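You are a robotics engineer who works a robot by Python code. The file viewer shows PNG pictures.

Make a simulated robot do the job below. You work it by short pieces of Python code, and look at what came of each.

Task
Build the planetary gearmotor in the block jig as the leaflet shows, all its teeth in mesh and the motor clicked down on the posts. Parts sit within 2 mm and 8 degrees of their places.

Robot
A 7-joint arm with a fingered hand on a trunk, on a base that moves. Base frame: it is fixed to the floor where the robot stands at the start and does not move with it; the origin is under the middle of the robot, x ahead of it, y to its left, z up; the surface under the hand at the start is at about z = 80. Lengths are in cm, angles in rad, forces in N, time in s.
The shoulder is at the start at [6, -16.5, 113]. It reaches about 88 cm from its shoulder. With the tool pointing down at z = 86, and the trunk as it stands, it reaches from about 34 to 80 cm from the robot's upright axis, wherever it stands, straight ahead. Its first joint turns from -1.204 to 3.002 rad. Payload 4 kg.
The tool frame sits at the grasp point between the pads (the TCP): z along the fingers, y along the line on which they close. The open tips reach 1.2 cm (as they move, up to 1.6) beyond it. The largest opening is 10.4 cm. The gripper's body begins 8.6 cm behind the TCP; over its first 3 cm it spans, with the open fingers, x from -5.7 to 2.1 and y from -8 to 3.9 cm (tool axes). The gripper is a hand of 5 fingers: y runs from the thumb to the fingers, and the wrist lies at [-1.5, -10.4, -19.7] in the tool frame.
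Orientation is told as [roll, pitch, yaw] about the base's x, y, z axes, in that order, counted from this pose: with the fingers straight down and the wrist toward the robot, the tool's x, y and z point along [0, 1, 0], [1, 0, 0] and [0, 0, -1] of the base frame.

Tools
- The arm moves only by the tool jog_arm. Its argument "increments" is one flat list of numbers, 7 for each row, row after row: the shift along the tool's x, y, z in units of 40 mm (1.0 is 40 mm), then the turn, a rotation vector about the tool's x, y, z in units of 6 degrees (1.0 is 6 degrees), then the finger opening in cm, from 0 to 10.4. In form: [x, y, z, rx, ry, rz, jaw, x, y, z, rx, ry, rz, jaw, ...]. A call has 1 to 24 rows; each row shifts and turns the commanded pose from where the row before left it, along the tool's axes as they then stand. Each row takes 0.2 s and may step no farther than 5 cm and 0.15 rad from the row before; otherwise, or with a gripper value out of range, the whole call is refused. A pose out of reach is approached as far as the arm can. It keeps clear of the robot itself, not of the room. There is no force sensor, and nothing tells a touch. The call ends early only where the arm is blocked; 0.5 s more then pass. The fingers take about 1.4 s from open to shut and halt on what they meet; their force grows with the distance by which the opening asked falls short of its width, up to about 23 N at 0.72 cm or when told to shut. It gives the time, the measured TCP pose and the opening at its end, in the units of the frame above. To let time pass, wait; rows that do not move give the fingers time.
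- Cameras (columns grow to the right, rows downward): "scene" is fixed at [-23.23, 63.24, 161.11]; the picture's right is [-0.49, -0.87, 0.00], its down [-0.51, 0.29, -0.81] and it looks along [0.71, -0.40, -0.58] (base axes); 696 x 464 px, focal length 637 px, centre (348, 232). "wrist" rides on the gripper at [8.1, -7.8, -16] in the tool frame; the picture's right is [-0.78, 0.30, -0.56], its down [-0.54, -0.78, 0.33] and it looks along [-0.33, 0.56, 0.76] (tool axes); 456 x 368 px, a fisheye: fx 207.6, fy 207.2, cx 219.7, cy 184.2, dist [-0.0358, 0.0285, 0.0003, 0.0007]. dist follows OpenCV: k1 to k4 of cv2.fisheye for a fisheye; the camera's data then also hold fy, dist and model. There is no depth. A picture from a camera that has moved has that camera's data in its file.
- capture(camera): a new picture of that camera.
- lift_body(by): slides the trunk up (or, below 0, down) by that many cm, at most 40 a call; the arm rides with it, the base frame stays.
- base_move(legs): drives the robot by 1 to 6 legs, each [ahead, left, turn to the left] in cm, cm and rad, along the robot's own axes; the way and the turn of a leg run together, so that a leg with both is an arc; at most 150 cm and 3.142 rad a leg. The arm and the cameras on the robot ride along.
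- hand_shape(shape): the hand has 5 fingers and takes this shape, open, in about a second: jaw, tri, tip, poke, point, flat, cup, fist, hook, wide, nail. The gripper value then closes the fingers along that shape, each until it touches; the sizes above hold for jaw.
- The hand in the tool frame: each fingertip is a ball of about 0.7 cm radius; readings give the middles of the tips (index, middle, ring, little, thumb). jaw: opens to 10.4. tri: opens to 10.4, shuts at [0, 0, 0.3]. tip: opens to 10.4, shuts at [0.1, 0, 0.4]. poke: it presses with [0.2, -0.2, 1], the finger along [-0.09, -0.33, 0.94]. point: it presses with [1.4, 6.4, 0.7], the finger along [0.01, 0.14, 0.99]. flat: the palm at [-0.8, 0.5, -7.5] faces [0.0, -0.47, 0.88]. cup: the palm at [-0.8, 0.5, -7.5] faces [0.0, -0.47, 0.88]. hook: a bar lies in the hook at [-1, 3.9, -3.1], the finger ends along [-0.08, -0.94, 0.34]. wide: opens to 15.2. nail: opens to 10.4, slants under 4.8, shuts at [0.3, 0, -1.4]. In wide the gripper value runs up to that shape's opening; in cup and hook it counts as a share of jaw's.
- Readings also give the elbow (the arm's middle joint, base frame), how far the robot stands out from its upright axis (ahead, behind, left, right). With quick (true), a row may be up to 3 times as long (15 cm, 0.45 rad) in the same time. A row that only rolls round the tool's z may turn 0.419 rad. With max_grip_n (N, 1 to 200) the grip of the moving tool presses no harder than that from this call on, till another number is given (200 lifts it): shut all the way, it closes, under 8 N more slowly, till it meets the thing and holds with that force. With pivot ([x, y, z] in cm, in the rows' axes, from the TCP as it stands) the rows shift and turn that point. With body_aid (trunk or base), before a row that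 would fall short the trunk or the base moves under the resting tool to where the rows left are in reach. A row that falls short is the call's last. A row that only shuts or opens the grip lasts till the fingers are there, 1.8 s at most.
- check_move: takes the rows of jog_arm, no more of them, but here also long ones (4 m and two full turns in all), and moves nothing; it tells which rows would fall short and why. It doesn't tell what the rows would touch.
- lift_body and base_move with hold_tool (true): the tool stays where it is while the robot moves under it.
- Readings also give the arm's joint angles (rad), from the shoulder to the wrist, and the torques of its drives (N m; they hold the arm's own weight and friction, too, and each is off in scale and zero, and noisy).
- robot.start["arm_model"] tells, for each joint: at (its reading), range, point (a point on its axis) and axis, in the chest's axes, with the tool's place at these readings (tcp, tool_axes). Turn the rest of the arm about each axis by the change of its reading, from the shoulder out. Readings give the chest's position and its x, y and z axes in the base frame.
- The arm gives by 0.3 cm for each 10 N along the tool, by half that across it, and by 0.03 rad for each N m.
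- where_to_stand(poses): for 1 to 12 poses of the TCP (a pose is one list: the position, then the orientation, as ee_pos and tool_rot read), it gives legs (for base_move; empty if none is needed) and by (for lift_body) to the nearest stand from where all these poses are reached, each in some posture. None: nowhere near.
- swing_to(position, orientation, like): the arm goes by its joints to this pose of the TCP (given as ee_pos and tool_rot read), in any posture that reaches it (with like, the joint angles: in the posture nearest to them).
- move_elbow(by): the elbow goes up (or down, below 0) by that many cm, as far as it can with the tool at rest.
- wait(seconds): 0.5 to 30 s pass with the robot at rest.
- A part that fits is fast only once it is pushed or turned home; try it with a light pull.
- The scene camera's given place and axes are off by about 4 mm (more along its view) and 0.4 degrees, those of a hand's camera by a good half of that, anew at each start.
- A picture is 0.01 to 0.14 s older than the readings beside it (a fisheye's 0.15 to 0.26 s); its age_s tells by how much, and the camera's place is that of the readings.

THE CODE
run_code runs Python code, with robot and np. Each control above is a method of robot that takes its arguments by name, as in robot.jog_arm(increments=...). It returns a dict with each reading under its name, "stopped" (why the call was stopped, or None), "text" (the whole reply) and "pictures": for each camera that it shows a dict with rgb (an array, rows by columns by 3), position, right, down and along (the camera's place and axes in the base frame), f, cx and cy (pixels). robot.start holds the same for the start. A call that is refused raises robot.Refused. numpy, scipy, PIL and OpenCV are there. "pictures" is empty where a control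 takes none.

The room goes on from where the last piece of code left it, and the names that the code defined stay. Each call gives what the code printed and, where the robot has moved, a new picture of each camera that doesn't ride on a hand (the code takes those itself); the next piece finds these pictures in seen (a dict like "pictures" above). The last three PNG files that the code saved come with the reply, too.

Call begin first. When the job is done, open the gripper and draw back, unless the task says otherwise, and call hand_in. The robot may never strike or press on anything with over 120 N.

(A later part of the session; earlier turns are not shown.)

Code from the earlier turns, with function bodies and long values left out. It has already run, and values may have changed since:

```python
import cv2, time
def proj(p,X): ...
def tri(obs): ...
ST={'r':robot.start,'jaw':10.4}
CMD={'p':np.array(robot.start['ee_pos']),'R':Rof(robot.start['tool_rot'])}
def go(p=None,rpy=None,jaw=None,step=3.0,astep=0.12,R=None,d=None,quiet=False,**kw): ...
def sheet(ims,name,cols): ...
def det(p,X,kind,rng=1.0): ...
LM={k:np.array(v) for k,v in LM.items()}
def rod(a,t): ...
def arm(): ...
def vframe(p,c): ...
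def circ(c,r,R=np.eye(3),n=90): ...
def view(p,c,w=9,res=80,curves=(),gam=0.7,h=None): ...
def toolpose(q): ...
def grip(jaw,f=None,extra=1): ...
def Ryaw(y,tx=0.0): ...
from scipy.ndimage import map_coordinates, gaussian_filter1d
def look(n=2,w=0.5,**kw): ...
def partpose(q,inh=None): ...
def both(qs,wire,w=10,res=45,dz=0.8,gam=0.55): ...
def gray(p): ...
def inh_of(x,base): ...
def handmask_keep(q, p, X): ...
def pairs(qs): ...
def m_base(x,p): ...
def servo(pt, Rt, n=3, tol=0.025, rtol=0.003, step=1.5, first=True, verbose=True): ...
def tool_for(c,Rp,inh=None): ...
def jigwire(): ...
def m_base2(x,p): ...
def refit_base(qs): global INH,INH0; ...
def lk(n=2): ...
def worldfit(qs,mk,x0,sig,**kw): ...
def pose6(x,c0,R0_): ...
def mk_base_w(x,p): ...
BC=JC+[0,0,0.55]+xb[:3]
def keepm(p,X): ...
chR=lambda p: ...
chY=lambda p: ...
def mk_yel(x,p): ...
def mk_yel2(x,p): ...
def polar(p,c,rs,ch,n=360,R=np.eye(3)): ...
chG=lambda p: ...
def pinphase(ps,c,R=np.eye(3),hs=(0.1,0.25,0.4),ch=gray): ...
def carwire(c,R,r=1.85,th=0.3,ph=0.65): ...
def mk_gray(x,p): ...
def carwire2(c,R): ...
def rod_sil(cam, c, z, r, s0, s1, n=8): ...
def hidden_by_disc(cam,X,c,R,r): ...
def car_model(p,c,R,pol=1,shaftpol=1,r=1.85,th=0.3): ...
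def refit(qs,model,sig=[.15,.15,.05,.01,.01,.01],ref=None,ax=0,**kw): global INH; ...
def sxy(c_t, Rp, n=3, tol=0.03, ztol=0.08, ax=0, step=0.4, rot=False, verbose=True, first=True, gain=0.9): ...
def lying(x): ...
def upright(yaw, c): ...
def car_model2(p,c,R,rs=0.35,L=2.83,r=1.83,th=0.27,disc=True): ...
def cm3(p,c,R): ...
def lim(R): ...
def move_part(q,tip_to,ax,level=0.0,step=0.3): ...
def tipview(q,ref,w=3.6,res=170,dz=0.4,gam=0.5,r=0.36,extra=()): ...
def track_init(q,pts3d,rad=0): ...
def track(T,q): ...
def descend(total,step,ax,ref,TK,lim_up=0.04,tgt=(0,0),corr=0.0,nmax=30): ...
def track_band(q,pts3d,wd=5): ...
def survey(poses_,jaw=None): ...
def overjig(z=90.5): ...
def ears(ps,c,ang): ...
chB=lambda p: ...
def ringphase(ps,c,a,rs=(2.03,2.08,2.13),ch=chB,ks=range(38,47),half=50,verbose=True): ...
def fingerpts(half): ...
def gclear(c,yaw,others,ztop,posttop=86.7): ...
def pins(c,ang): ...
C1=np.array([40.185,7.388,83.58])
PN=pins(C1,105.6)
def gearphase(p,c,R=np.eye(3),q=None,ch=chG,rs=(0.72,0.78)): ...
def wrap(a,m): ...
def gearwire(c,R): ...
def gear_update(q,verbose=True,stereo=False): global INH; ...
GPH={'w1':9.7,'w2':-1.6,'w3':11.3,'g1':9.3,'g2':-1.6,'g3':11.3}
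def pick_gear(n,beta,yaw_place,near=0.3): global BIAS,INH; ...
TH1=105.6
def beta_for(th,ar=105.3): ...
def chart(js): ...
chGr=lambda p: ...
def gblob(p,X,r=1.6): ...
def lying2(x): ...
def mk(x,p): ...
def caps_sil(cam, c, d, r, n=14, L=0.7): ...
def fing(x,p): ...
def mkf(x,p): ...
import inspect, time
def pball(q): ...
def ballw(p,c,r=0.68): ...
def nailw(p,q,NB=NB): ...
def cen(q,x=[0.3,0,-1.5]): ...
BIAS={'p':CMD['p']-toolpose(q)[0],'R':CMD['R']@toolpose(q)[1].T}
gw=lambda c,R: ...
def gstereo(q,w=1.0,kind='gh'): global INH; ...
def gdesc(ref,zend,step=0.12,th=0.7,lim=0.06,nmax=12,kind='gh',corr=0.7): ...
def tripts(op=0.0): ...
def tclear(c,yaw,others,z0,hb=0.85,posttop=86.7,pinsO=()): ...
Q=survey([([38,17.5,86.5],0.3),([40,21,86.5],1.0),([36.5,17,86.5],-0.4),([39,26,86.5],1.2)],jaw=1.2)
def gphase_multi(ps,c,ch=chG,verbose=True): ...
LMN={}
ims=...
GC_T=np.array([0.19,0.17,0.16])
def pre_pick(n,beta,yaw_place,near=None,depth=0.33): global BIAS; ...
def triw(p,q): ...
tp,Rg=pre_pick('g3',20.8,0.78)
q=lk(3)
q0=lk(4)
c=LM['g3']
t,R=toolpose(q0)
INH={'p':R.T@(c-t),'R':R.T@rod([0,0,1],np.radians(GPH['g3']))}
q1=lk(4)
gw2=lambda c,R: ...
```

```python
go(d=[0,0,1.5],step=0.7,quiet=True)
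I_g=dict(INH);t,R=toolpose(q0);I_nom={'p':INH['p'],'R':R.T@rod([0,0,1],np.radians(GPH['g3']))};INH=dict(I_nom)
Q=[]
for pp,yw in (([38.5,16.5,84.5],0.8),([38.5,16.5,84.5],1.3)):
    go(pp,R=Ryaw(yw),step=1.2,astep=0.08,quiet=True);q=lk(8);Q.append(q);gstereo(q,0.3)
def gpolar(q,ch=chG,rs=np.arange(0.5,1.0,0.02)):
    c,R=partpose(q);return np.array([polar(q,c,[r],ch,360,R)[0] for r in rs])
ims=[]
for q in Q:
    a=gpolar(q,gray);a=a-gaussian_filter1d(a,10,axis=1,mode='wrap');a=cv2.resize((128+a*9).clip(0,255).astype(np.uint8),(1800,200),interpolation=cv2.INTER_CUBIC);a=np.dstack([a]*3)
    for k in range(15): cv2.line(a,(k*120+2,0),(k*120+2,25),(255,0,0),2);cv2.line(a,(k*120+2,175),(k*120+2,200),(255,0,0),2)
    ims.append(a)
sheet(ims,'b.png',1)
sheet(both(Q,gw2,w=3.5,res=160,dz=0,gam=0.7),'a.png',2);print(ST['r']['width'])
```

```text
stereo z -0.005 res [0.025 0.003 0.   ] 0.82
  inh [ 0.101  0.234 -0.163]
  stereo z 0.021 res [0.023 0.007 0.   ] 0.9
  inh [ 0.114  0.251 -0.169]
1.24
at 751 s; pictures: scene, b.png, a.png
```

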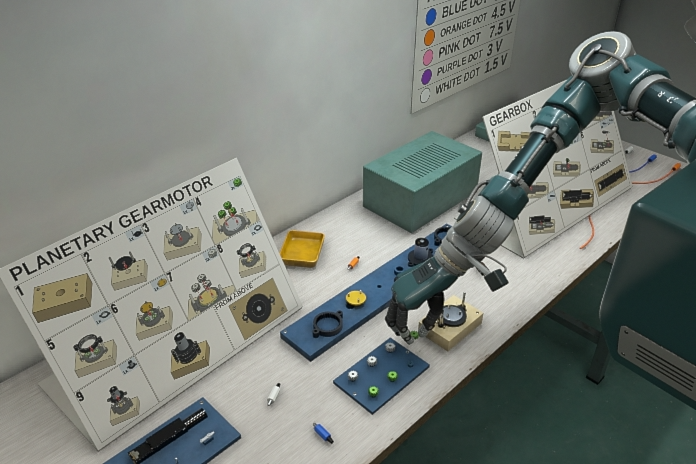

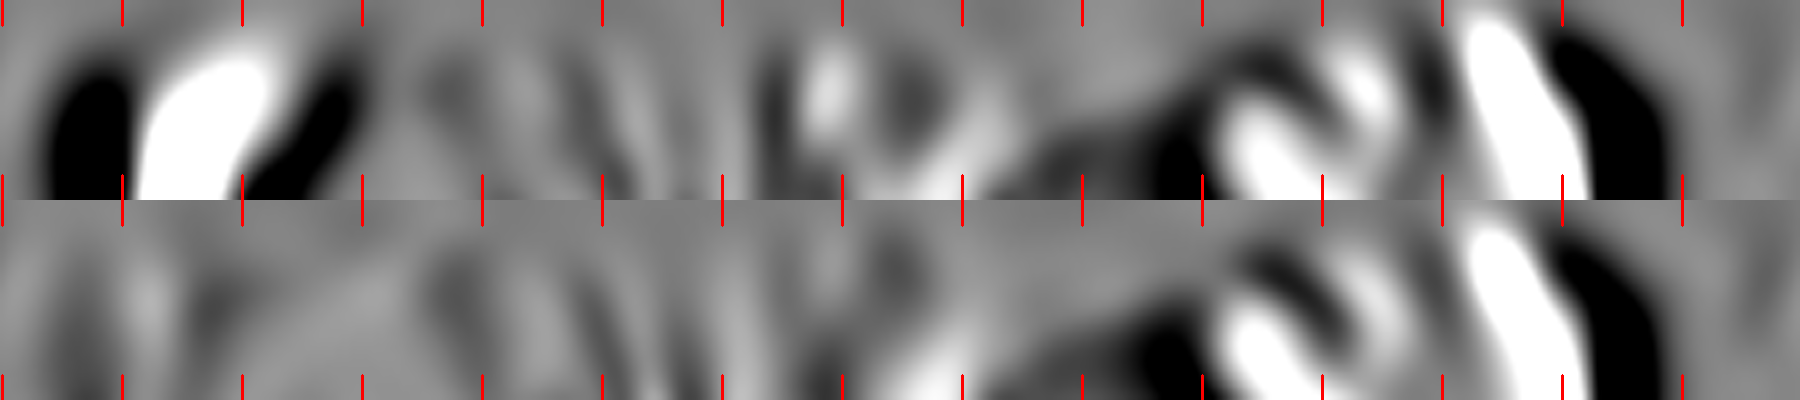

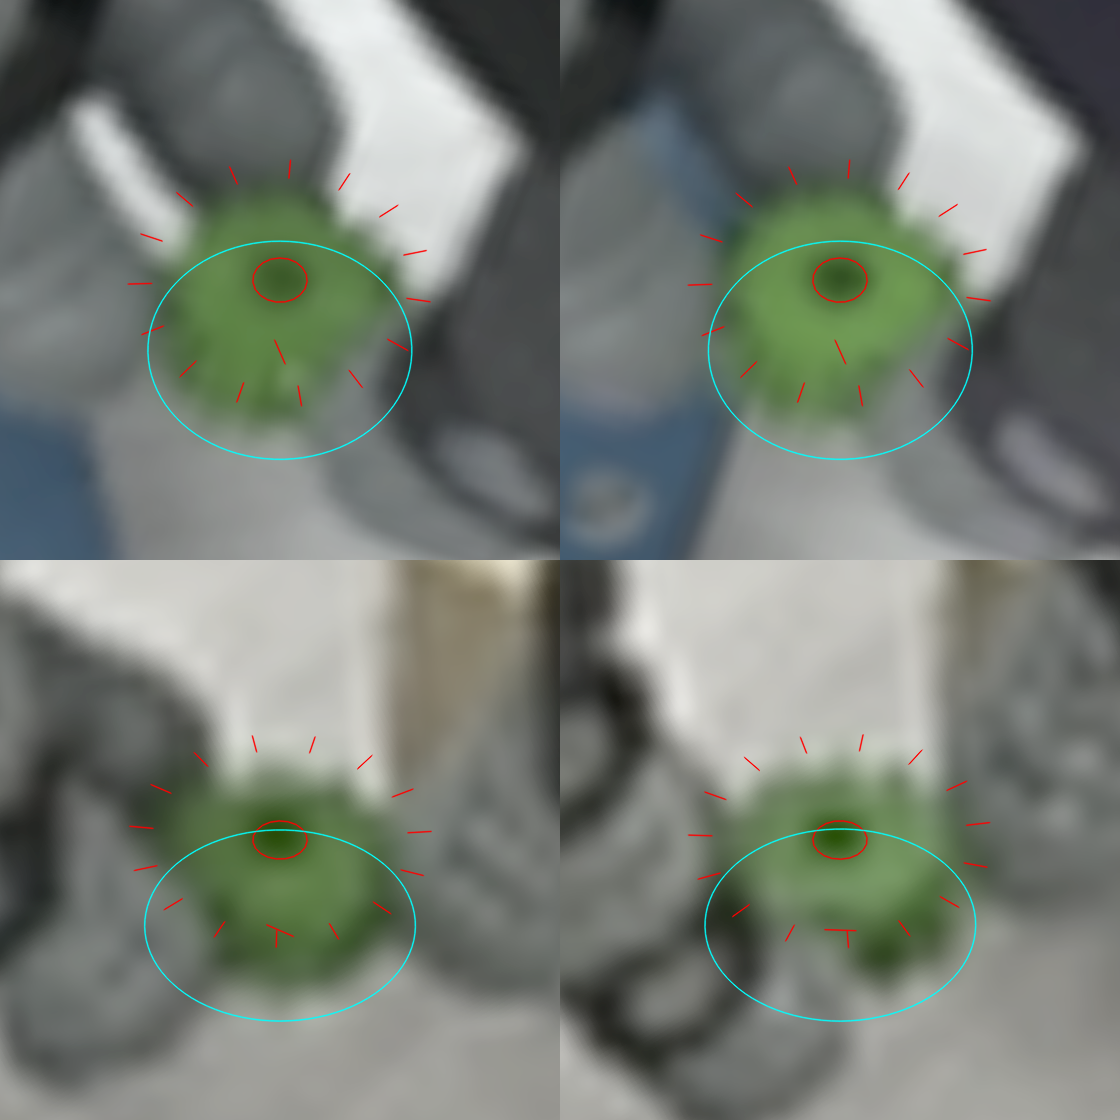

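```python
from scipy.ndimage import gaussian_filter
def rays(p,uv):
    uv=np.asarray(uv,float)
    if p.get('model')=='fisheye':
        x=(uv[...,0]-p['cx'])/p['f'];y=(uv[...,1]-p['cy'])/p['fy'];rd=np.hypot(x,y)+1e-12;th=rd.copy();k=p['dist']
        for i in range(6): th=rd/(1+k[0]*th**2+k[1]*th**4+k[2]*th**6+k[3]*th**8)
        d=np.stack([np.sin(th)*x/rd,np.sin(th)*y/rd,np.cos(th)],-1)
    else:
        d=np.stack([(uv[...,0]-p['cx'])/p['f'],(uv[...,1]-p['cy'])/p['f'],np.ones(uv.shape[:-1])],-1)
    return d@np.array([p['right'],p['down'],p['along']])
X=np.array([38,16,84.]);uv=proj(Q[0],X);d=rays(Q[0],uv);print(np.cross(d,(X-Q[0]['position'])/np.linalg.norm(X-Q[0]['position'])))
uv=proj(Q[0]['S'],X);d=rays(Q[0]['S'],uv);print(np.cross(d,(X-Q[0]['S']['position'])/np.linalg.norm(X-Q[0]['S']['position'])))
def gear_in(x,y,N=15,ph=0.0):
    r=np.hypot(x,y);rp=N*0.05;a=(np.arctan2(y,x)-ph+np.pi/N)%(2*np.pi/N)-np.pi/N
    hw=np.interp(r,[rp-0.125,rp-0.03,rp+0.09],[0.075,0.072,0.025])
    return (r<rp-0.125)|((r<rp+0.09)&(np.abs(a)*r<hw)),r,a
def gear_basis(p,c,R,ph,box,th=0.75,N=15,ss=4,blur=0.75,rh=0.18,nz=24):
    u0,v0,u1,v1=box;uu,vv=np.meshgrid(u0-0.5+(np.arange((u1-u0)*ss)+0.5)/ss,v0-0.5+(np.arange((v1-v0)*ss)+0.5)/ss)
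    d=rays(p,np.stack([uu,vv],-1))@R;o=(p['position']-c)@R
    hitm=np.zeros(uu.shape,bool);B=np.zeros((7,)+uu.shape)
    for k,z in enumerate(np.linspace(0,-th,nz)):
        s=(z-o[2])/d[...,2];x=o[0]+s*d[...,0];y=o[1]+s*d[...,1];m,r,a=gear_in(x,y,N,ph);new=m&~hitm;hitm|=m
        if k==0: B[0]=new&(r>rh);B[1]=new&(r<=rh)
        else:
            an=np.arctan2(y,x);root=r<N*0.05-0.115;tipf=r>N*0.05+0.075
            na=np.where(root|tipf,an,an+np.sign(a)*1.2)
            B[2]+=new;B[3]+=new*np.cos(na);B[4]+=new*np.sin(na);B[5]+=new*(r-N*0.05)*8
    B[6]=~hitm
    B=gaussian_filter(B,(0,blur*ss,blur*ss),mode='nearest');return B.reshape(7,v1-v0,ss,u1-u0,ss).mean((2,4))
def fingmask(q,p,box,mg=0.0):
    u0,v0,u1,v1=box;uu,vv=np.meshgrid(np.arange(u0,u1),np.arange(v0,v1));d=rays(p,np.stack([uu,vv],-1));d/=np.linalg.norm(d,axis=-1,keepdims=True)
    t,R=toolpose(q);g=INH['p']+[0,0,0.33];keep=np.ones(uu.shape,bool)
    for b,r in tripts(0.06)[:]:
        if b[2]<0: continue
        cc=t+R@(g+b*[1,1,-1])-p['position'];dist=np.linalg.norm(cc-(d@cc)[...,None]*d,axis=-1);keep&=dist>r+mg
    return keep
def gear_scan(p,c,R,q=None,phs=np.arange(-12,12,1.5),N=15,th=0.75,rmax=1.15,mg=0.12,ret=False,blur=0.75):
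    uv=proj(p,c-0.3*R[:,2]);sc=np.linalg.norm(proj(p,c+0.1*vframe(p,c)[1])-proj(p,c))/0.1;h=int(sc*1.45)+2;box=(int(uv[0])-h,int(uv[1])-h,int(uv[0])+h+1,int(uv[1])+h+1)
    im=p['rgb'][box[1]:box[3],box[0]:box[2]].astype(float);uu,vv=np.meshgrid(np.arange(box[0],box[2])-uv[0],np.arange(box[1],box[3])-uv[1])
    keep=np.hypot(uu,vv)<sc*rmax
    if q is not None: keep&=fingmask(q,p,box,mg)
    y=(im@[0.3,0.59,0.11]);E=[];M=[]
    for ph in phs:
        B=gear_basis(p,c,R,np.radians(ph),box,th,N,blur=blur);A=np.stack(list(B)+[B[6]*uu/h,B[6]*vv/h,B[6]*uu*vv/h/h,B[6]*uu*uu/h/h,B[6]*vv*vv/h/h,B[0]*uu/h,B[0]*vv/h],-1)
        # also allow a small shift
        k=np.linalg.lstsq(A[keep],y[keep],rcond=1e-3)[0];m=A@k;gy,gx=np.gradient(m);A=np.concatenate([A,gx[...,None],gy[...,None]],-1)
        w=np.ones(keep.sum())
        for it in range(3):
            k=np.linalg.lstsq(A[keep]*w[:,None],y[keep]*w,rcond=1e-3)[0];e=y[keep]-A[keep]@k;w=1/np.sqrt(1+(e/5)**2)
        E.append(np.mean(np.log1p((e/5)**2)));M.append(A@k)
    E=np.array(E);F=(E*np.exp(1j*N*np.radians(phs))).mean()*2;ph=np.degrees(np.angle(-F))/N
    if ret: return ph,abs(F),E.mean(),np.hstack([y*keep,M[E.argmin()]*keep,y])
    return ph,abs(F),E.mean()
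ims=[]
for q in Q:
    c,R=partpose(q)
    for p in (q,q['S']):
        r=gear_scan(p,c,R,q,ret=True);print(np.round(r[:3],3));ims.append(np.dstack([cv2.resize(r[3].clip(0,255).astype(np.uint8),(900,300),interpolation=cv2.INTER_NEAREST)]*3))
    for n in ('g2','g1'):
        print(n,[np.round(gear_scan(p,LM[n],rod([0,0,1],np.radians(GPH[n]))),3) for p in (q,q['S'])])
sheet(ims,'a.png',2)
```

```text
[ 2.10838291e-14 -1.83186799e-14  1.35752954e-14]
[ 5.55111512e-17 -1.66533454e-16  1.38777878e-16]
[1.261 0.08  0.686]
[0.456 0.026 1.209]
g2 [array([1.251, 0.056, 0.714]), array([2.734, 0.006, 0.862])]
g1 [array([-1.333,  0.021,  0.664]), array([-9.781e+00,  3.000e-03,  1.223e+00])]
[3.355 0.063 0.747]
[-6.141e+00  5.000e-03  9.480e-01]
g2 [array([-1.342,  0.031,  0.578]), array([2.544, 0.006, 0.86 ])]
g1 [array([-0.262,  0.016,  0.878]), array([0.875, 0.002, 1.23 ])]
at 751 s; pictures: a.png
```

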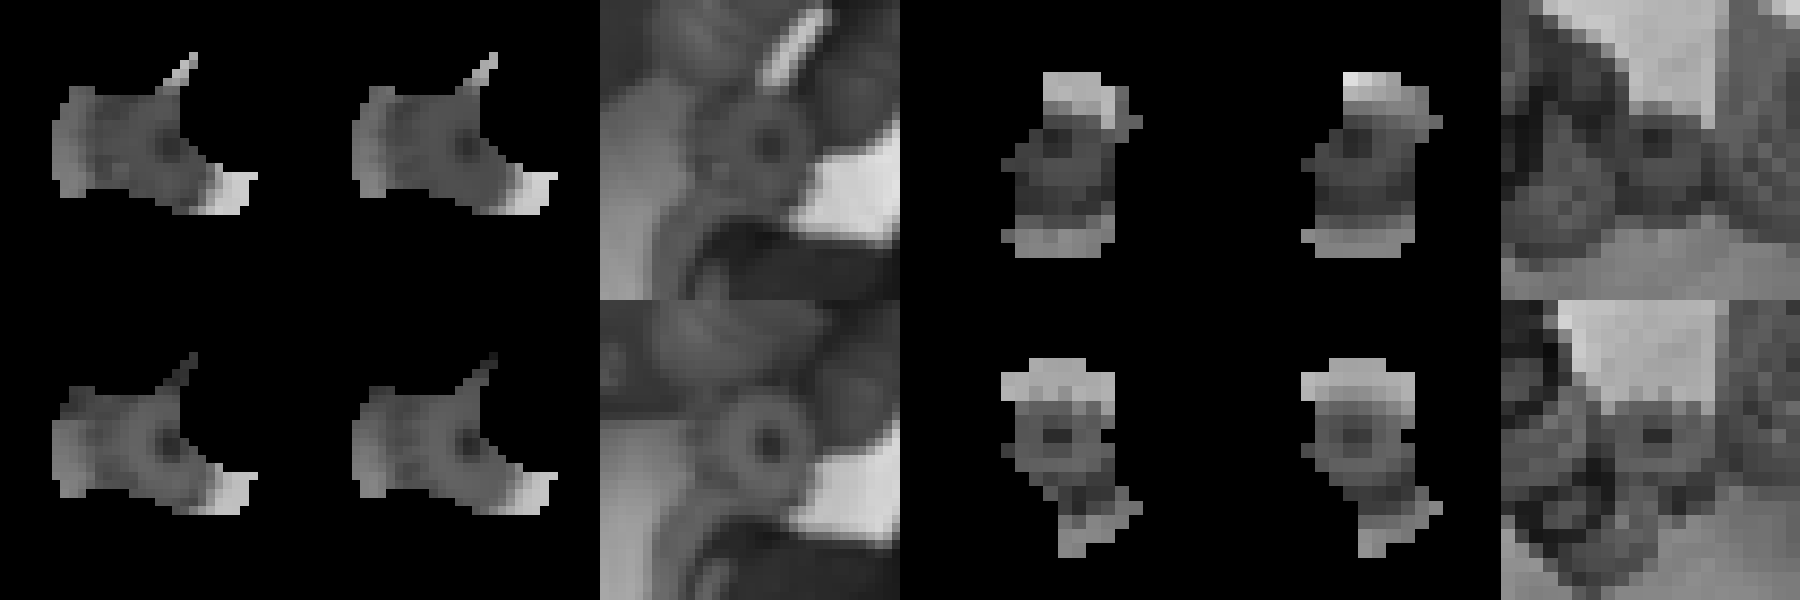

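```python
ph=[gear_scan(q,*partpose(q),q,blur=0.5) for q in Q];print(np.round(ph,3))
INH['R']=INH['R']@rod([0,0,1],np.radians(np.mean([a[0] for a in ph])))
def gear_R(beta,yaw):
    # upright part frame with tooth phase beta whose hand yaw is nearest to yaw
    pt,Rt,Rp=upright(yaw,[0,0,0]);a=np.degrees(np.arctan2(Rp[1,0],Rp[0,0]));d=wrap(beta-a,24);print('hand yaw',round(yaw+np.radians(d),3));return rod([0,0,1],np.radians(a+d))
Rp=gear_R(20.8,0.78)
pt,Rt=tool_for(PN[2]+[0,0,5.2],Rp)
go([38.5,16,89.2],R=Rt,step=1.5,astep=0.08,quiet=True);go(pt+BIAS['p'],step=1.5,quiet=True)
q=lk(4);gstereo(q,0.3);arm()
def pinw(PN=None,h=0.75):
    PN=globals()['PN'] if PN is None else PN
    return [circ(P+[0,0,h],0.13) for P in PN]+[(circ(P,0.13),(0,255,255)) for P in PN]
sheet([view(p,C1+[0,0,0.4],5,160,pinw(),gam=0.8) for p in (q,q['S'])],'a.png',2);print(pinphase([q],C1),ST['r']['width'])
```

```text
[[1.726 0.098 0.759]
 [2.712 0.077 0.853]]
hand yaw 0.745
no stereo
  inh [ 0.112  0.233 -0.169]
q [1.62, 0.812, -2.122, 2.278, 0.546, -0.902, 1.358] elbow [37.18, -30.62, 121.71] wrist [ 34.3  -1.5 108.6] clear leaflet/wall [28.4 48.9]
107 1.24
at 756 s; pictures: scene, a.png
```

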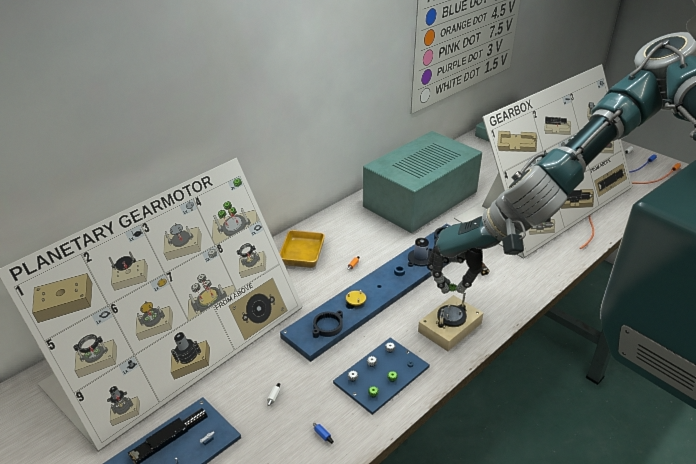

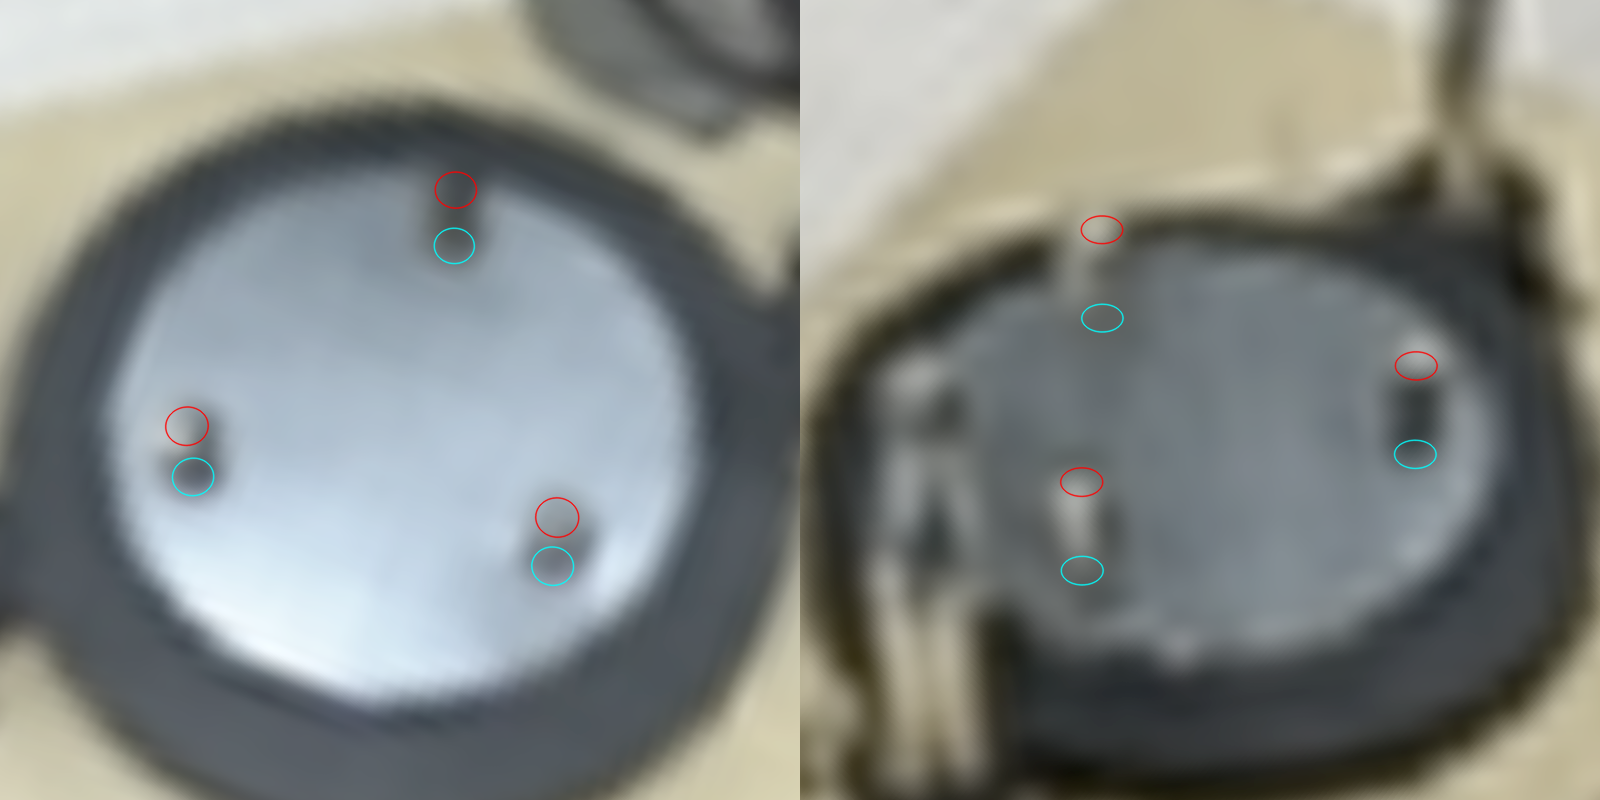

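```python
def approach(P,Rp,h=1.05,kind='gh'):
    q=sxy(P+[0,0,3.6],Rp,n=1,tol=0.06,ax=0.75,rot=True)
    c,R=partpose(q);e=P+[0,0,h+0.6]-(c-0.75*R[:,2]);go(d=e,step=0.7,quiet=True)
    q=lk(3);gstereo(q,0.3,kind)
    q=sxy(P+[0,0,h],Rp,n=4,tol=0.03,ax=0.75)
    q=lk(3);gstereo(q,0.3,kind);c,R=partpose(q);print('tip',(c-0.75*R[:,2]-P).round(3),'tilt',R[:2,2].round(3),'phase',round(np.degrees(np.arctan2(R[1,0],R[0,0]))%24,1),ST['r']['width'],ST['r']['joint torques'])
    return q
q=approach(PN[2],Rp)
sheet([view(p,PN[2]+[0,0,1.2],8,100,pinw()+gw(*partpose(q)),gam=0.7) for p in (q,q['S'])],'a.png',2)
```

```text
err [ 0.023  0.149 -1.01 ] [ 0.002 -0.003  0.002]
  err [-0.041 -0.112  0.121] [ 0.001 -0.003  0.002]
no stereo
  inh [ 0.116  0.232 -0.169]
  err [ 0.043 -0.094 -0.579] [ 0.001 -0.002  0.002]
  err [ 0.024  0.044 -0.068] [ 0.001 -0.002  0.001]
  err [-0.04  -0.017 -0.043] [ 0.002 -0.002  0.002]
  err [-0.001 -0.014  0.043] [ 0.002 -0.002  0.001]
  stereo z -0.15 res [0.006 0.001 0.   ] 0.76
  inh [ 0.069  0.259 -0.124]
tip [ 0.053 -0.019  0.971] tilt [0.003 0.001] phase 20.7 1.17 [11.21, 1.03, 4.85, 2.3, -0.64, 0.08, 0.13]
at 764 s; pictures: scene, a.png
```

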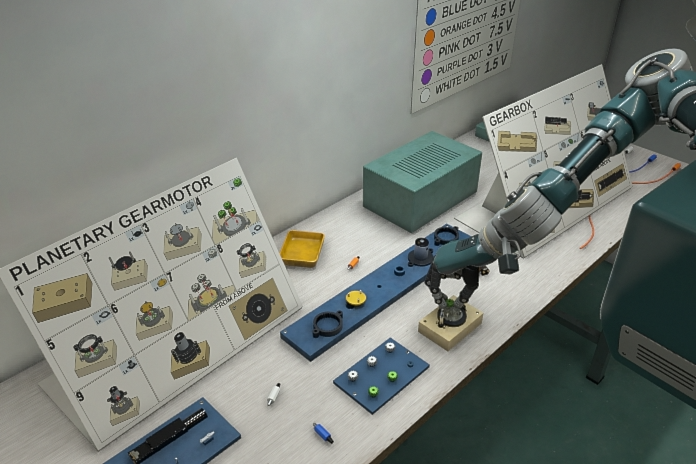

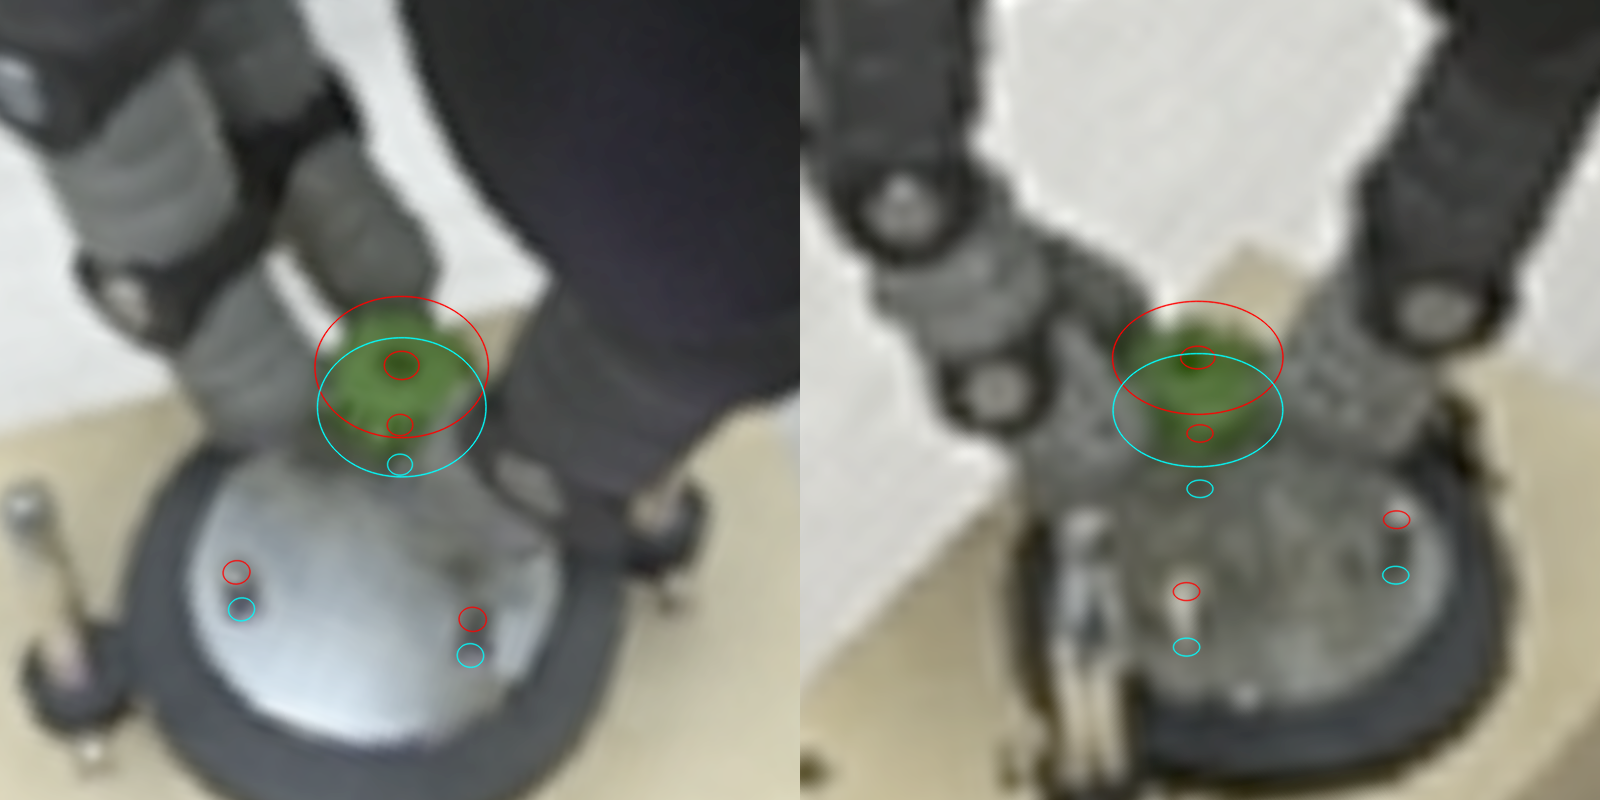

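```python
INH['p']=np.array([0.10,0.24,-0.16]);gstereo(q,0.0)
q=sxy(PN[2]+[0,0,0.95],Rp,n=3,tol=0.025,ax=0.75,ztol=0.1)
L=gdesc(PN[2],0.42,step=0.11,th=0.75)
q=lk(3)
sheet([view(p,PN[2]+[0,0,1.0],7,110,pinw()+gw(*partpose(q)),gam=0.6) for p in (q,q['S'])],'a.png',2)
```

```text
stereo z -0.142 res [0.005 0.001 0.   ] 0.75
  inh [ 0.087  0.241 -0.16 ]
  err [-0.032  0.007 -0.046] [ 0.001 -0.002  0.002]
  err [ 0.093  0.069 -0.013] [ 0.002 -0.002  0.002]
  err [-0.044 -0.087  0.019] [ 0.002 -0.003  0.002]
  err [-0.069 -0.062  0.047] [ 0.002 -0.003  0.002]
tip [0.069 0.059 0.905] slip(r,d) [-0.013 -0.01 ] ncc 0.87 cmdz 0.58 [11.08, 1.21, 4.92, 1.79, -0.64, 0.05, 0.13]
tip [ 0.038 -0.057  0.854] slip(r,d) [-0.002 -0.025] ncc 0.92 cmdz 0.53 [10.94, 1.35, 4.71, 2.17, -0.64, 0.07, 0.11]
tip [-0.021 -0.062  0.633] slip(r,d) [ 0.004 -0.031] ncc 0.91 cmdz 0.64 [11.31, 1.5, 4.63, 2.23, -0.67, 0.04, 0.12]
tip [ 0.001 -0.094  0.512] slip(r,d) [-0.016 -0.009] ncc 0.92 cmdz 0.65 [11.12, 1.01, 4.77, 1.95, -0.77, 0.09, 0.16]
tip [-0.036 -0.007  0.495] slip(r,d) [-0.01  -0.051] ncc 0.9 cmdz 0.56 [10.96, 1.52, 4.82, 1.92, -0.64, 0.03, 0.13]
tip [-0.022 -0.007  0.48 ] slip(r,d) [ 0.007 -0.052] ncc 0.9 cmdz 0.49 [10.77, 1.03, 4.62, 2.24, -0.59, -0.08, 0.12]
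tip [-0.013 -0.023  0.478] slip(r,d) [ 0.021 -0.058] ncc 0.86 cmdz 0.43 [10.24, 0.43, 3.46, 1.66, -0.35, 0.06, 0.06]
tip [-0.009 -0.012  0.471] slip(r,d) [ 0.026 -0.055] ncc 0.88 cmdz 0.36 [9.9, 0.54, 3.67, 1.8, -0.42, 0.07, 0.13]
tip [-0.012  0.059  0.468] slip(r,d) [ 0.021 -0.051] ncc 0.86 cmdz 0.31 [9.48, 1.09, 3.09, 1.23, -0.42, 0.02, 0.11]
tip [-0.004  0.051  0.471] slip(r,d) [ 0.028 -0.087] ncc 0.75 cmdz 0.24 [9.0, 0.72, 2.77, 0.75, -0.34, -0.09, 0.09]
STOP
at 777 s; pictures: scene, a.png
```

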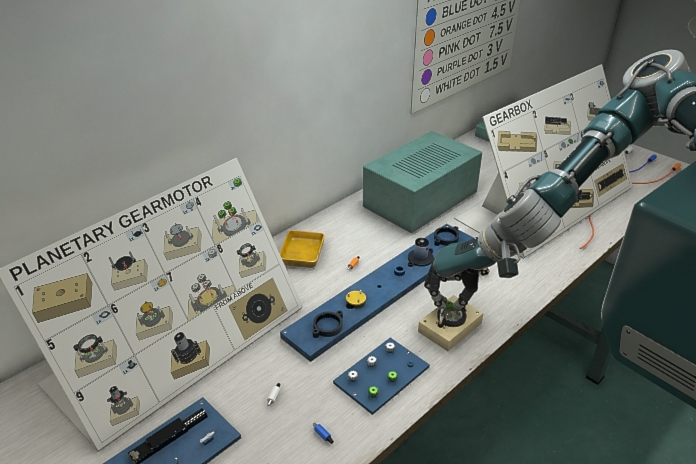

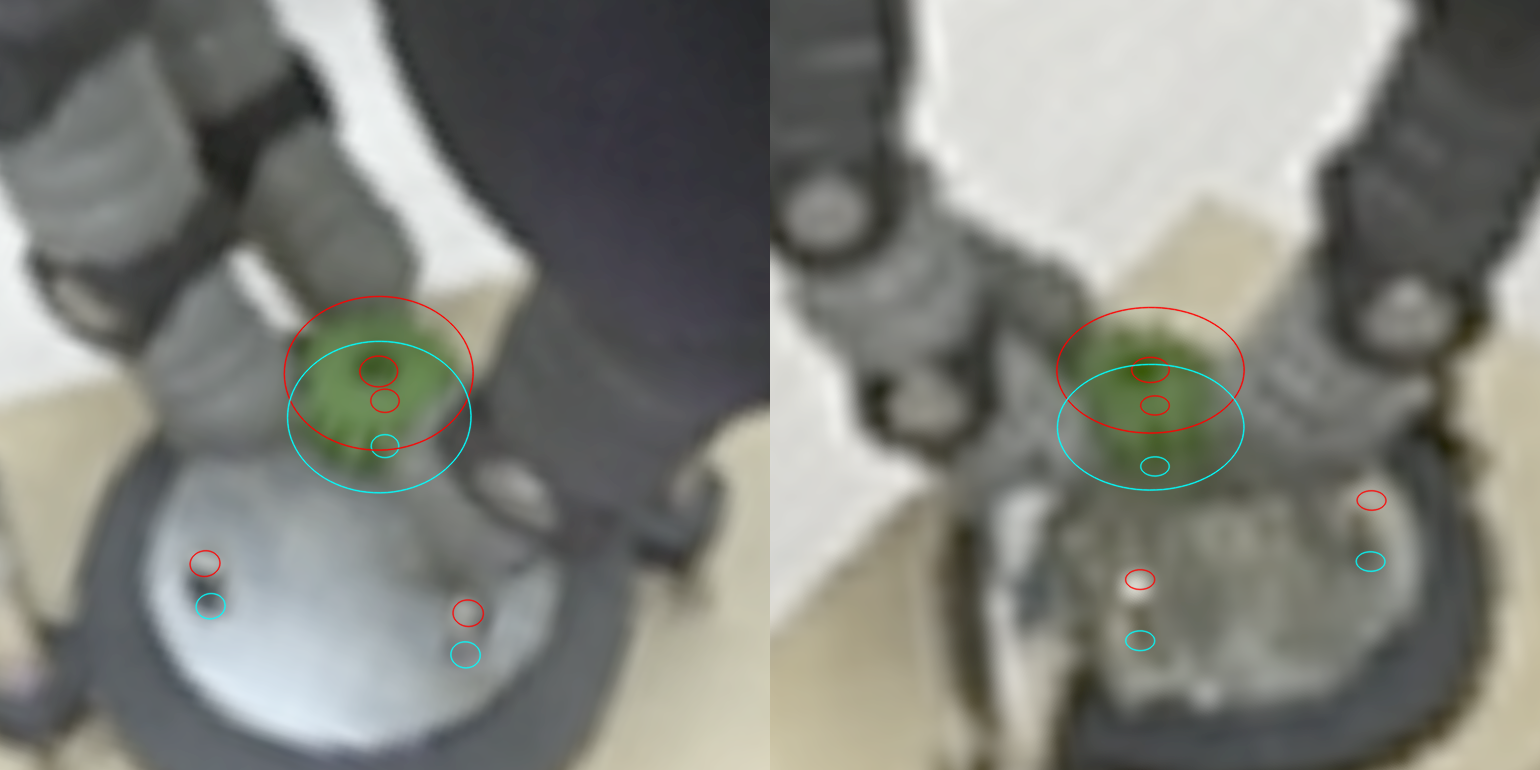

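```python
go(d=[0,-0.03,0.33],step=0.15,quiet=True);q=look(2);c,R=partpose(q);print((c-0.75*R[:,2]-PN[2]).round(3),round(CMD['p'][2]-toolpose(q)[0][2],2),ST['r']['joint torques'])
grip(2.1,None,2);q0=lk(3)
go(d=[0,0,1.0],step=0.4,quiet=True);q1=lk(3)
c=PN[2]+[0,0,0.75]
sheet([view(p,c,6,90,pinw()+gw(c,np.eye(3)),gam=0.6) for p in (q0,q1,q0['S'],q1['S'])],'a.png',2)
```

```text
[ 0.038 -0.003  0.497] 0.55 [10.78, 1.06, 3.93, 1.83, -0.48, 0.03, 0.14]
w 2.0 [[0.91, 1.8, 0.32], [-0.88, 1.6, 0.31], [-2.52, -0.53, -6.29], [-3.64, -0.66, -6.85], [0.08, -1.83, 0.23]] None
at 782 s; pictures: scene, a.png
```

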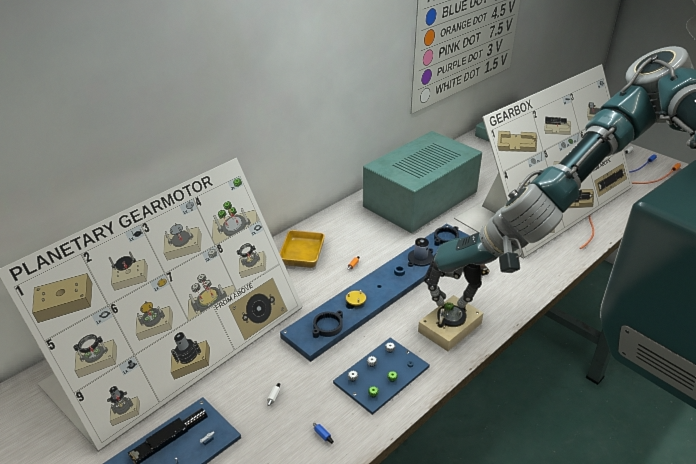

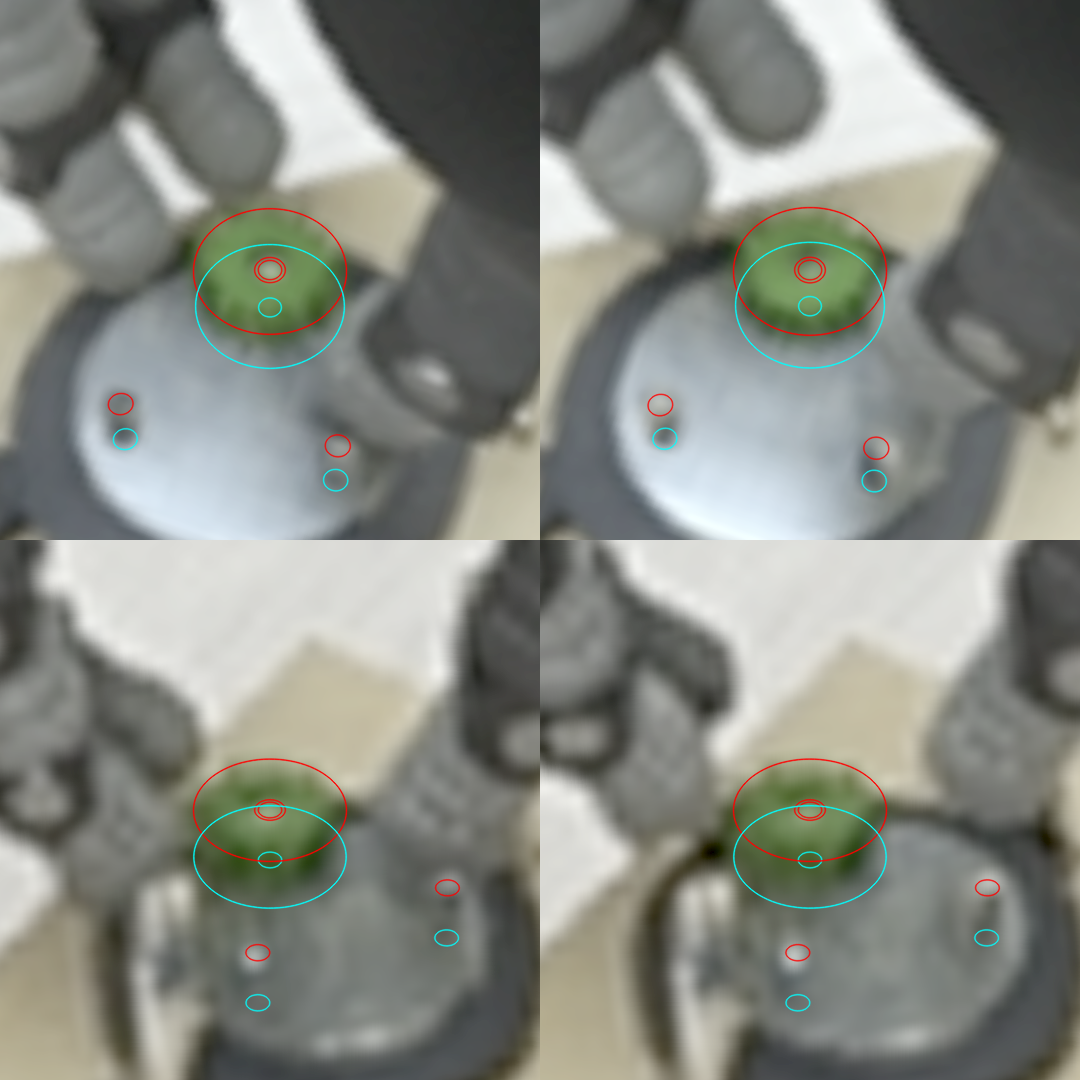

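```python
go(d=[0,0,4],step=1.0,quiet=True)
def jsurvey(z=89.0,jaw=None):
    return survey([([45.5,7,z],0.75),([46,10,z],1.3),([43.5,3.5,z],0.1),([41,1.5,z],-0.4)],jaw=jaw)
Q=jsurvey()
def pinfit(ps,c,ang,ks,hs=(0.08,0.2,0.35)):
    # darkness-free pin finder: correlate |deviation| along the pin circle
    o=[]
    for k in ks:
        F=0
        for p in ps:
            for h in hs:
                a=polar(p,np.array(c)+[0,0,h],[1.3,1.35,1.4],gray,720)[0];F=F+np.abs(a-gaussian_filter1d(a,40,mode='wrap'))
        F=gaussian_filter1d(F,7,mode='wrap');i=(np.arange(-24,25)+int(round((ang+120*k)*2)))%720;j=F[i].argmax();o.append((i[j]/2-120*k)%360)
    return o
print(pinfit(Q,C1,TH1,(0,1)))
c=PN[2]+[0,0,0.75]
print([np.round(gear_scan(p,c,np.eye(3),blur=0.5,rmax=1.0),3) for p in Q]);gphase_multi(Q,c)
sheet([view(p,C1+[0,0,0.4],5.5,110,pinw()+gearwire(c,rod([0,0,1],np.radians(20.8))),gam=0.8) for p in Q],'a.png',2)
```

```text
[np.float64(105.5), np.float64(104.5)]
[array([-9.336,  0.053,  2.221]), array([8.48 , 0.051, 2.285]), array([-9.957,  0.02 ,  2.181]), array([-6.569,  0.07 ,  2.233])]
    [-6.1  3.6 -6.9 -5.1] [2.5 3.9 2.4 3.9] -> -4.3
at 792 s; pictures: scene, a.png
```

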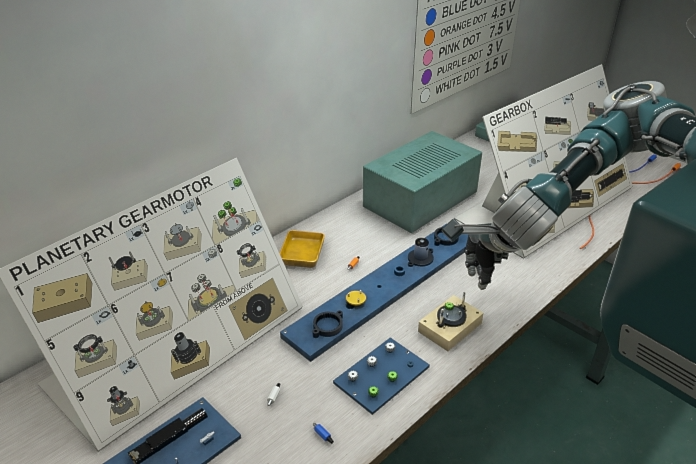

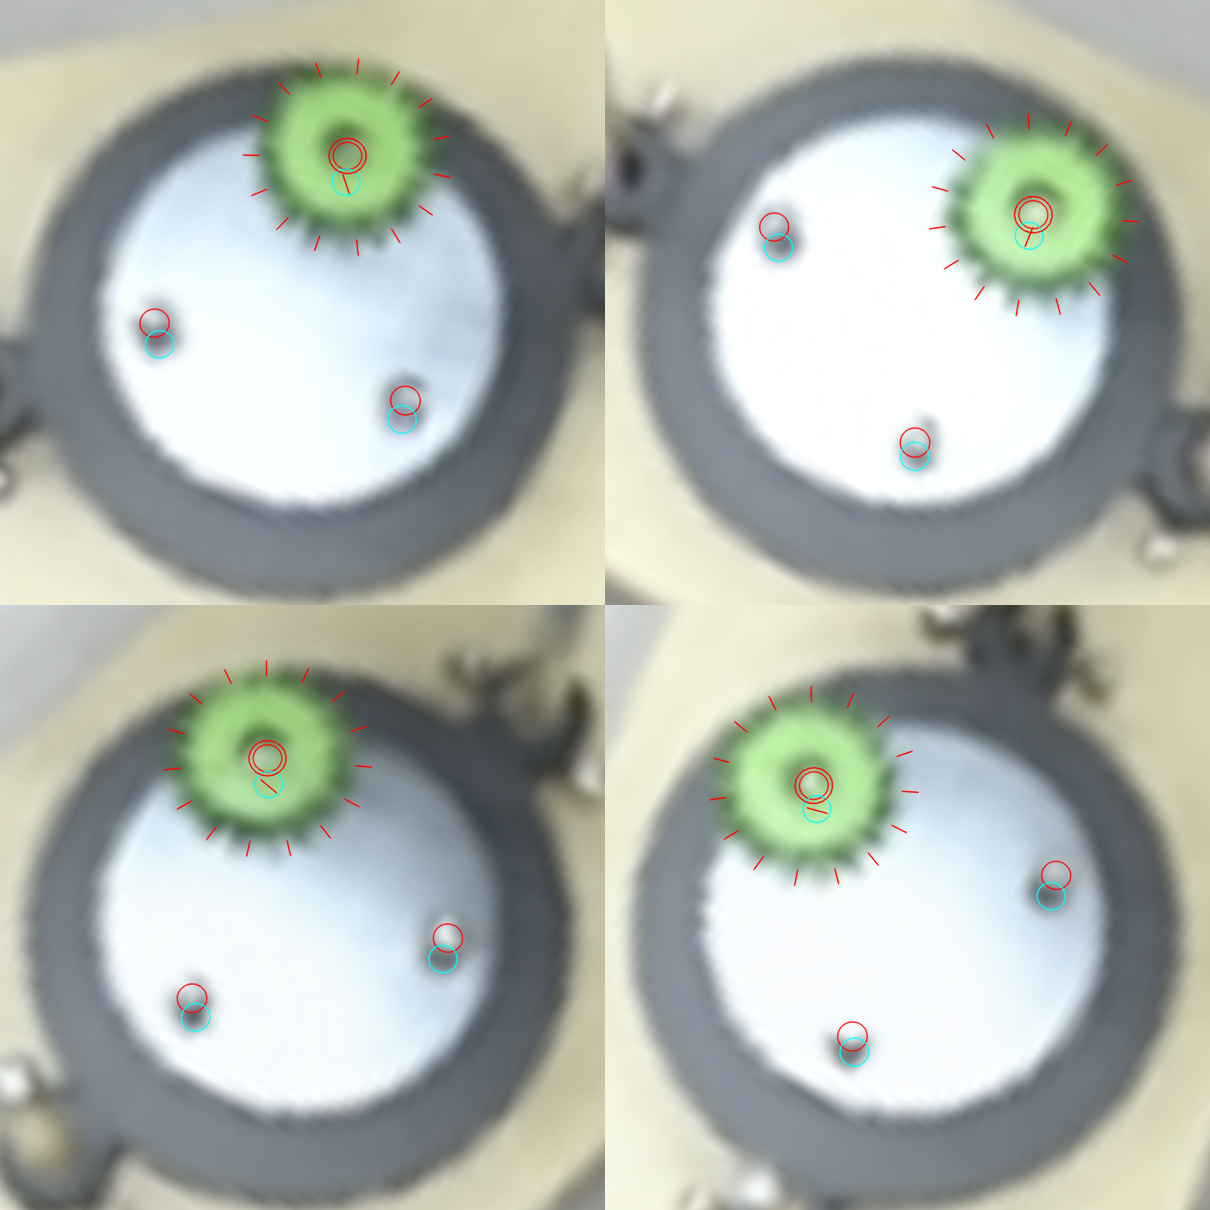

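```python
def bg_basis(p,box,discs,ss=4,blur=0.5):
    u0,v0,u1,v1=box;uu,vv=np.meshgrid(u0-0.5+(np.arange((u1-u0)*ss)+0.5)/ss,v0-0.5+(np.arange((v1-v0)*ss)+0.5)/ss);d=rays(p,np.stack([uu,vv],-1));o=p['position'];left=np.ones(uu.shape,bool);B=[]
    for c,r in discs:
        s=(c[2]-o[2])/d[...,2];m=(np.hypot(o[0]+s*d[...,0]-c[0],o[1]+s*d[...,1]-c[1])<r)&left;left&=~m;B.append(m)
    B.append(left);B=gaussian_filter(np.array(B,float),(0,blur*ss,blur*ss),mode='nearest');return B.reshape(len(B),v1-v0,ss,u1-u0,ss).mean((2,4))
def gear_fit(ps,c,discs,th=0.75,N=15,blur=0.5,rmax=1.1,fitz=True,ph0=None,others=(),verbose=True,R=np.eye(3),chs=((0.3,0.59,0.11),(-0.5,1,-0.5))):
    D=[]
    for p in ps:
        uv=proj(p,c-[0,0,0.3]);sc=np.linalg.norm(proj(p,c+0.1*vframe(p,c)[1])-proj(p,c))/0.1;h=int(sc*(rmax+0.2))+2;box=(int(uv[0])-h,int(uv[1])-h,int(uv[0])+h+1,int(uv[1])+h+1)
        im=p['rgb'][box[1]:box[3],box[0]:box[2]].astype(float);U_,V_=np.meshgrid(np.arange(box[0],box[2]),np.arange(box[1],box[3]));uu=U_-uv[0];vv=V_-uv[1]
        keep=np.hypot(uu,vv)<sc*rmax;ut=proj(p,c);keep&=np.hypot(U_-ut[0],V_-ut[1])>sc*0.35
        for g in others: ug=proj(p,g-[0,0,0.3]);keep&=np.hypot(U_-ug[0],V_-ug[1])>sc*1.1
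        D.append((p,box,im@np.array(chs).T,keep,uu/h,vv/h,bg_basis(p,box,discs,blur=blur)))
    def res(x,W=None,ss=4):
        o=[]
        for p,box,y,keep,uu,vv,BG in D:
            B=gear_basis(p,x[:3],R,np.radians(x[3]),box,th,N,blur=blur,ss=ss,nz=10);A=np.stack([B[0]+B[1]]+list(B[2:6])+[B[6]*b for b in BG]+[B[6]*BG[0]*uu,B[6]*BG[0]*vv,B[0]*uu,B[0]*vv],-1)[keep]
            k=np.linalg.lstsq(A,y[keep],rcond=1e-3)[0];o.append((y[keep]-A@k).ravel())
        return o
    cost=lambda x:np.array([np.mean(np.log1p((e/6)**2)) for e in res(x)])
    x=np.r_[c,0.0 if ph0 is None else ph0];P_=360/N
    for it in range(2):
        for k in range(2):
            r0=np.concatenate(res(x));w=1/np.sqrt(1+(r0/8)**2);J=[]
            for i in range(3 if fitz else 2):
                dx=np.zeros(4);dx[i]=0.03;J.append((np.concatenate(res(x+dx))-np.concatenate(res(x-dx)))/0.06)
            s=np.linalg.lstsq(np.array(J).T*w[:,None],-r0*w,rcond=None)[0];x[:len(s)]+=s.clip(-0.1,0.1)
        phs=np.arange(8)*P_/8;E=np.array([cost(np.r_[x[:3],a]) for a in phs]);F=-(E*np.exp(1j*N*np.radians(phs))[:,None]).mean(0)*2;x[3]=np.degrees(np.angle(F.mean()))/N%P_
    if verbose: print('  centre',x[:3].round(3),'phase',round(x[3],1),'per view',(np.degrees(np.angle(F))/N%P_).round(1),np.abs(F).round(2),'cost',cost(x).round(2))
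    return x
t0=time.time();D1=[(C1,1.85),(BC,2.58)]
x=gear_fit(Q,PN[2]+[0,0,0.8],D1);print(x[:3]-PN[2],time.time()-t0)
GP={2:x}
```

```text
centre [41.537  7.061 84.357] phase 15.0 per view [14.8 13.6 15.1 16.3] [0.06 0.05 0.06 0.07] cost [0.79 0.91 0.77 0.88]
[0.04482211 0.00841347 0.77653505] 2.525641441345215
at 792 s; pictures: none, as the robot has not moved
```

```python
for i,p in enumerate(L+[q]):
    p.setdefault('ft',ST['r']['fingertips']);c,R=partpose(p);r=gear_scan(p,c,R,p,blur=0.5);print(i,np.round(r,3),round(np.degrees(np.arctan2(R[1,0],R[0,0]))%24,1))
for p in (q0,q1): gear_fit([p],x[:3],D1,fitz=False,ph0=15)
```

```text
0 [-5.724  0.078  0.832] 20.7
1 [-1.59   0.071  0.771] 20.7
2 [-2.187  0.063  0.897] 20.7
3 [-4.375  0.084  0.988] 20.7
4 [-2.692  0.027  0.978] 20.7
5 [-3.724  0.054  1.069] 20.7
6 [-5.013  0.041  1.029] 20.8
7 [-5.446  0.053  1.094] 20.8
8 [-2.717  0.037  0.864] 20.8
9 [-4.988  0.045  1.14 ] 20.8
10 [-4.094  0.063  1.008] 20.7
  centre [41.598  7.076 84.357] phase 14.8 per view [14.8] [0.02] cost [0.62]
  centre [41.599  7.079 84.357] phase 15.3 per view [15.3] [0.03] cost [0.67]
at 792 s; pictures: none, as the robot has not moved
```

```python
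TH1=105.3;PN=pins(C1,TH1)
def do_pick(n,beta,yaw_place,near=None,kind='gh',depth=0.27):
    global INH
    tp,Rg=pre_pick(n,beta,yaw_place,near,depth)
    grip(1.8,5,1);grip(0,5,3);q0=lk(4);c=LM[n];t,R=toolpose(q0)
    INH={'p':R.T@(c-t),'R':R.T@rod([0,0,1],np.radians(GPH[n]))};gstereo(q0,0,kind)
    go(d=[0,0,0.9],step=0.3,quiet=True);q1=lk(4);gstereo(q1,0.3,kind);print(ST['r']['width'],ST['r']['fingertips'])
    return q0,q1
go([40,12,90],R=Ryaw(0.9),quiet=True)
q0,q1=do_pick('g2',16,1.62,near=1.5)
sheet(both([q0,q1],gw2,w=4.5,res=110,dz=0,gam=0.7),'a.png',2);arm();
```

```text
pick yaw 1.308
  err [-0.096  0.063  0.013] [-0.0054 -0.0004 -0.0029]
  err [ 0.023 -0.118 -0.078] [-0.0055  0.001  -0.0045]
  err [-0.029  0.064  0.023] [0.0061 0.0025 0.0052]
  err [ 0.004  0.026 -0.025] [ 0.0001 -0.007  -0.0043]
w 1.76 [[0.9, 1.62, 0.44], [-0.88, 1.72, 0.37], [-2.48, -0.76, -5.47], [-3.72, -0.79, -6.02], [0.0, -1.65, 0.29]] None
w 0.91 [[0.9, 1.3, 0.38], [-0.78, 1.31, 0.44], [-2.52, -0.71, -6.24], [-3.58, -0.83, -6.79], [-0.03, -1.22, 0.36]] None
  stereo z 0.059 res [0.001 0.    0.   ] 0.95
  inh [ 0.177  0.25  -0.072]
  stereo z 0.019 res [0.025 0.007 0.   ] 0.93
  inh [ 0.195  0.246 -0.077]
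0.9 [[0.9, 1.3, 0.38], [-0.78, 1.31, 0.44], [-2.46, -0.46, -6.41], [-3.73, -0.63, -6.95], [-0.03, -1.22, 0.36]]
q [1.436, 0.337, -2.023, 1.972, 0.674, -0.709, 0.974] elbow [41.64, -15.08, 116.11] wrist [ 32.9  12.9 102.9] clear leaflet/wall [23.6 47.7]
at 809 s; pictures: scene, a.png
```

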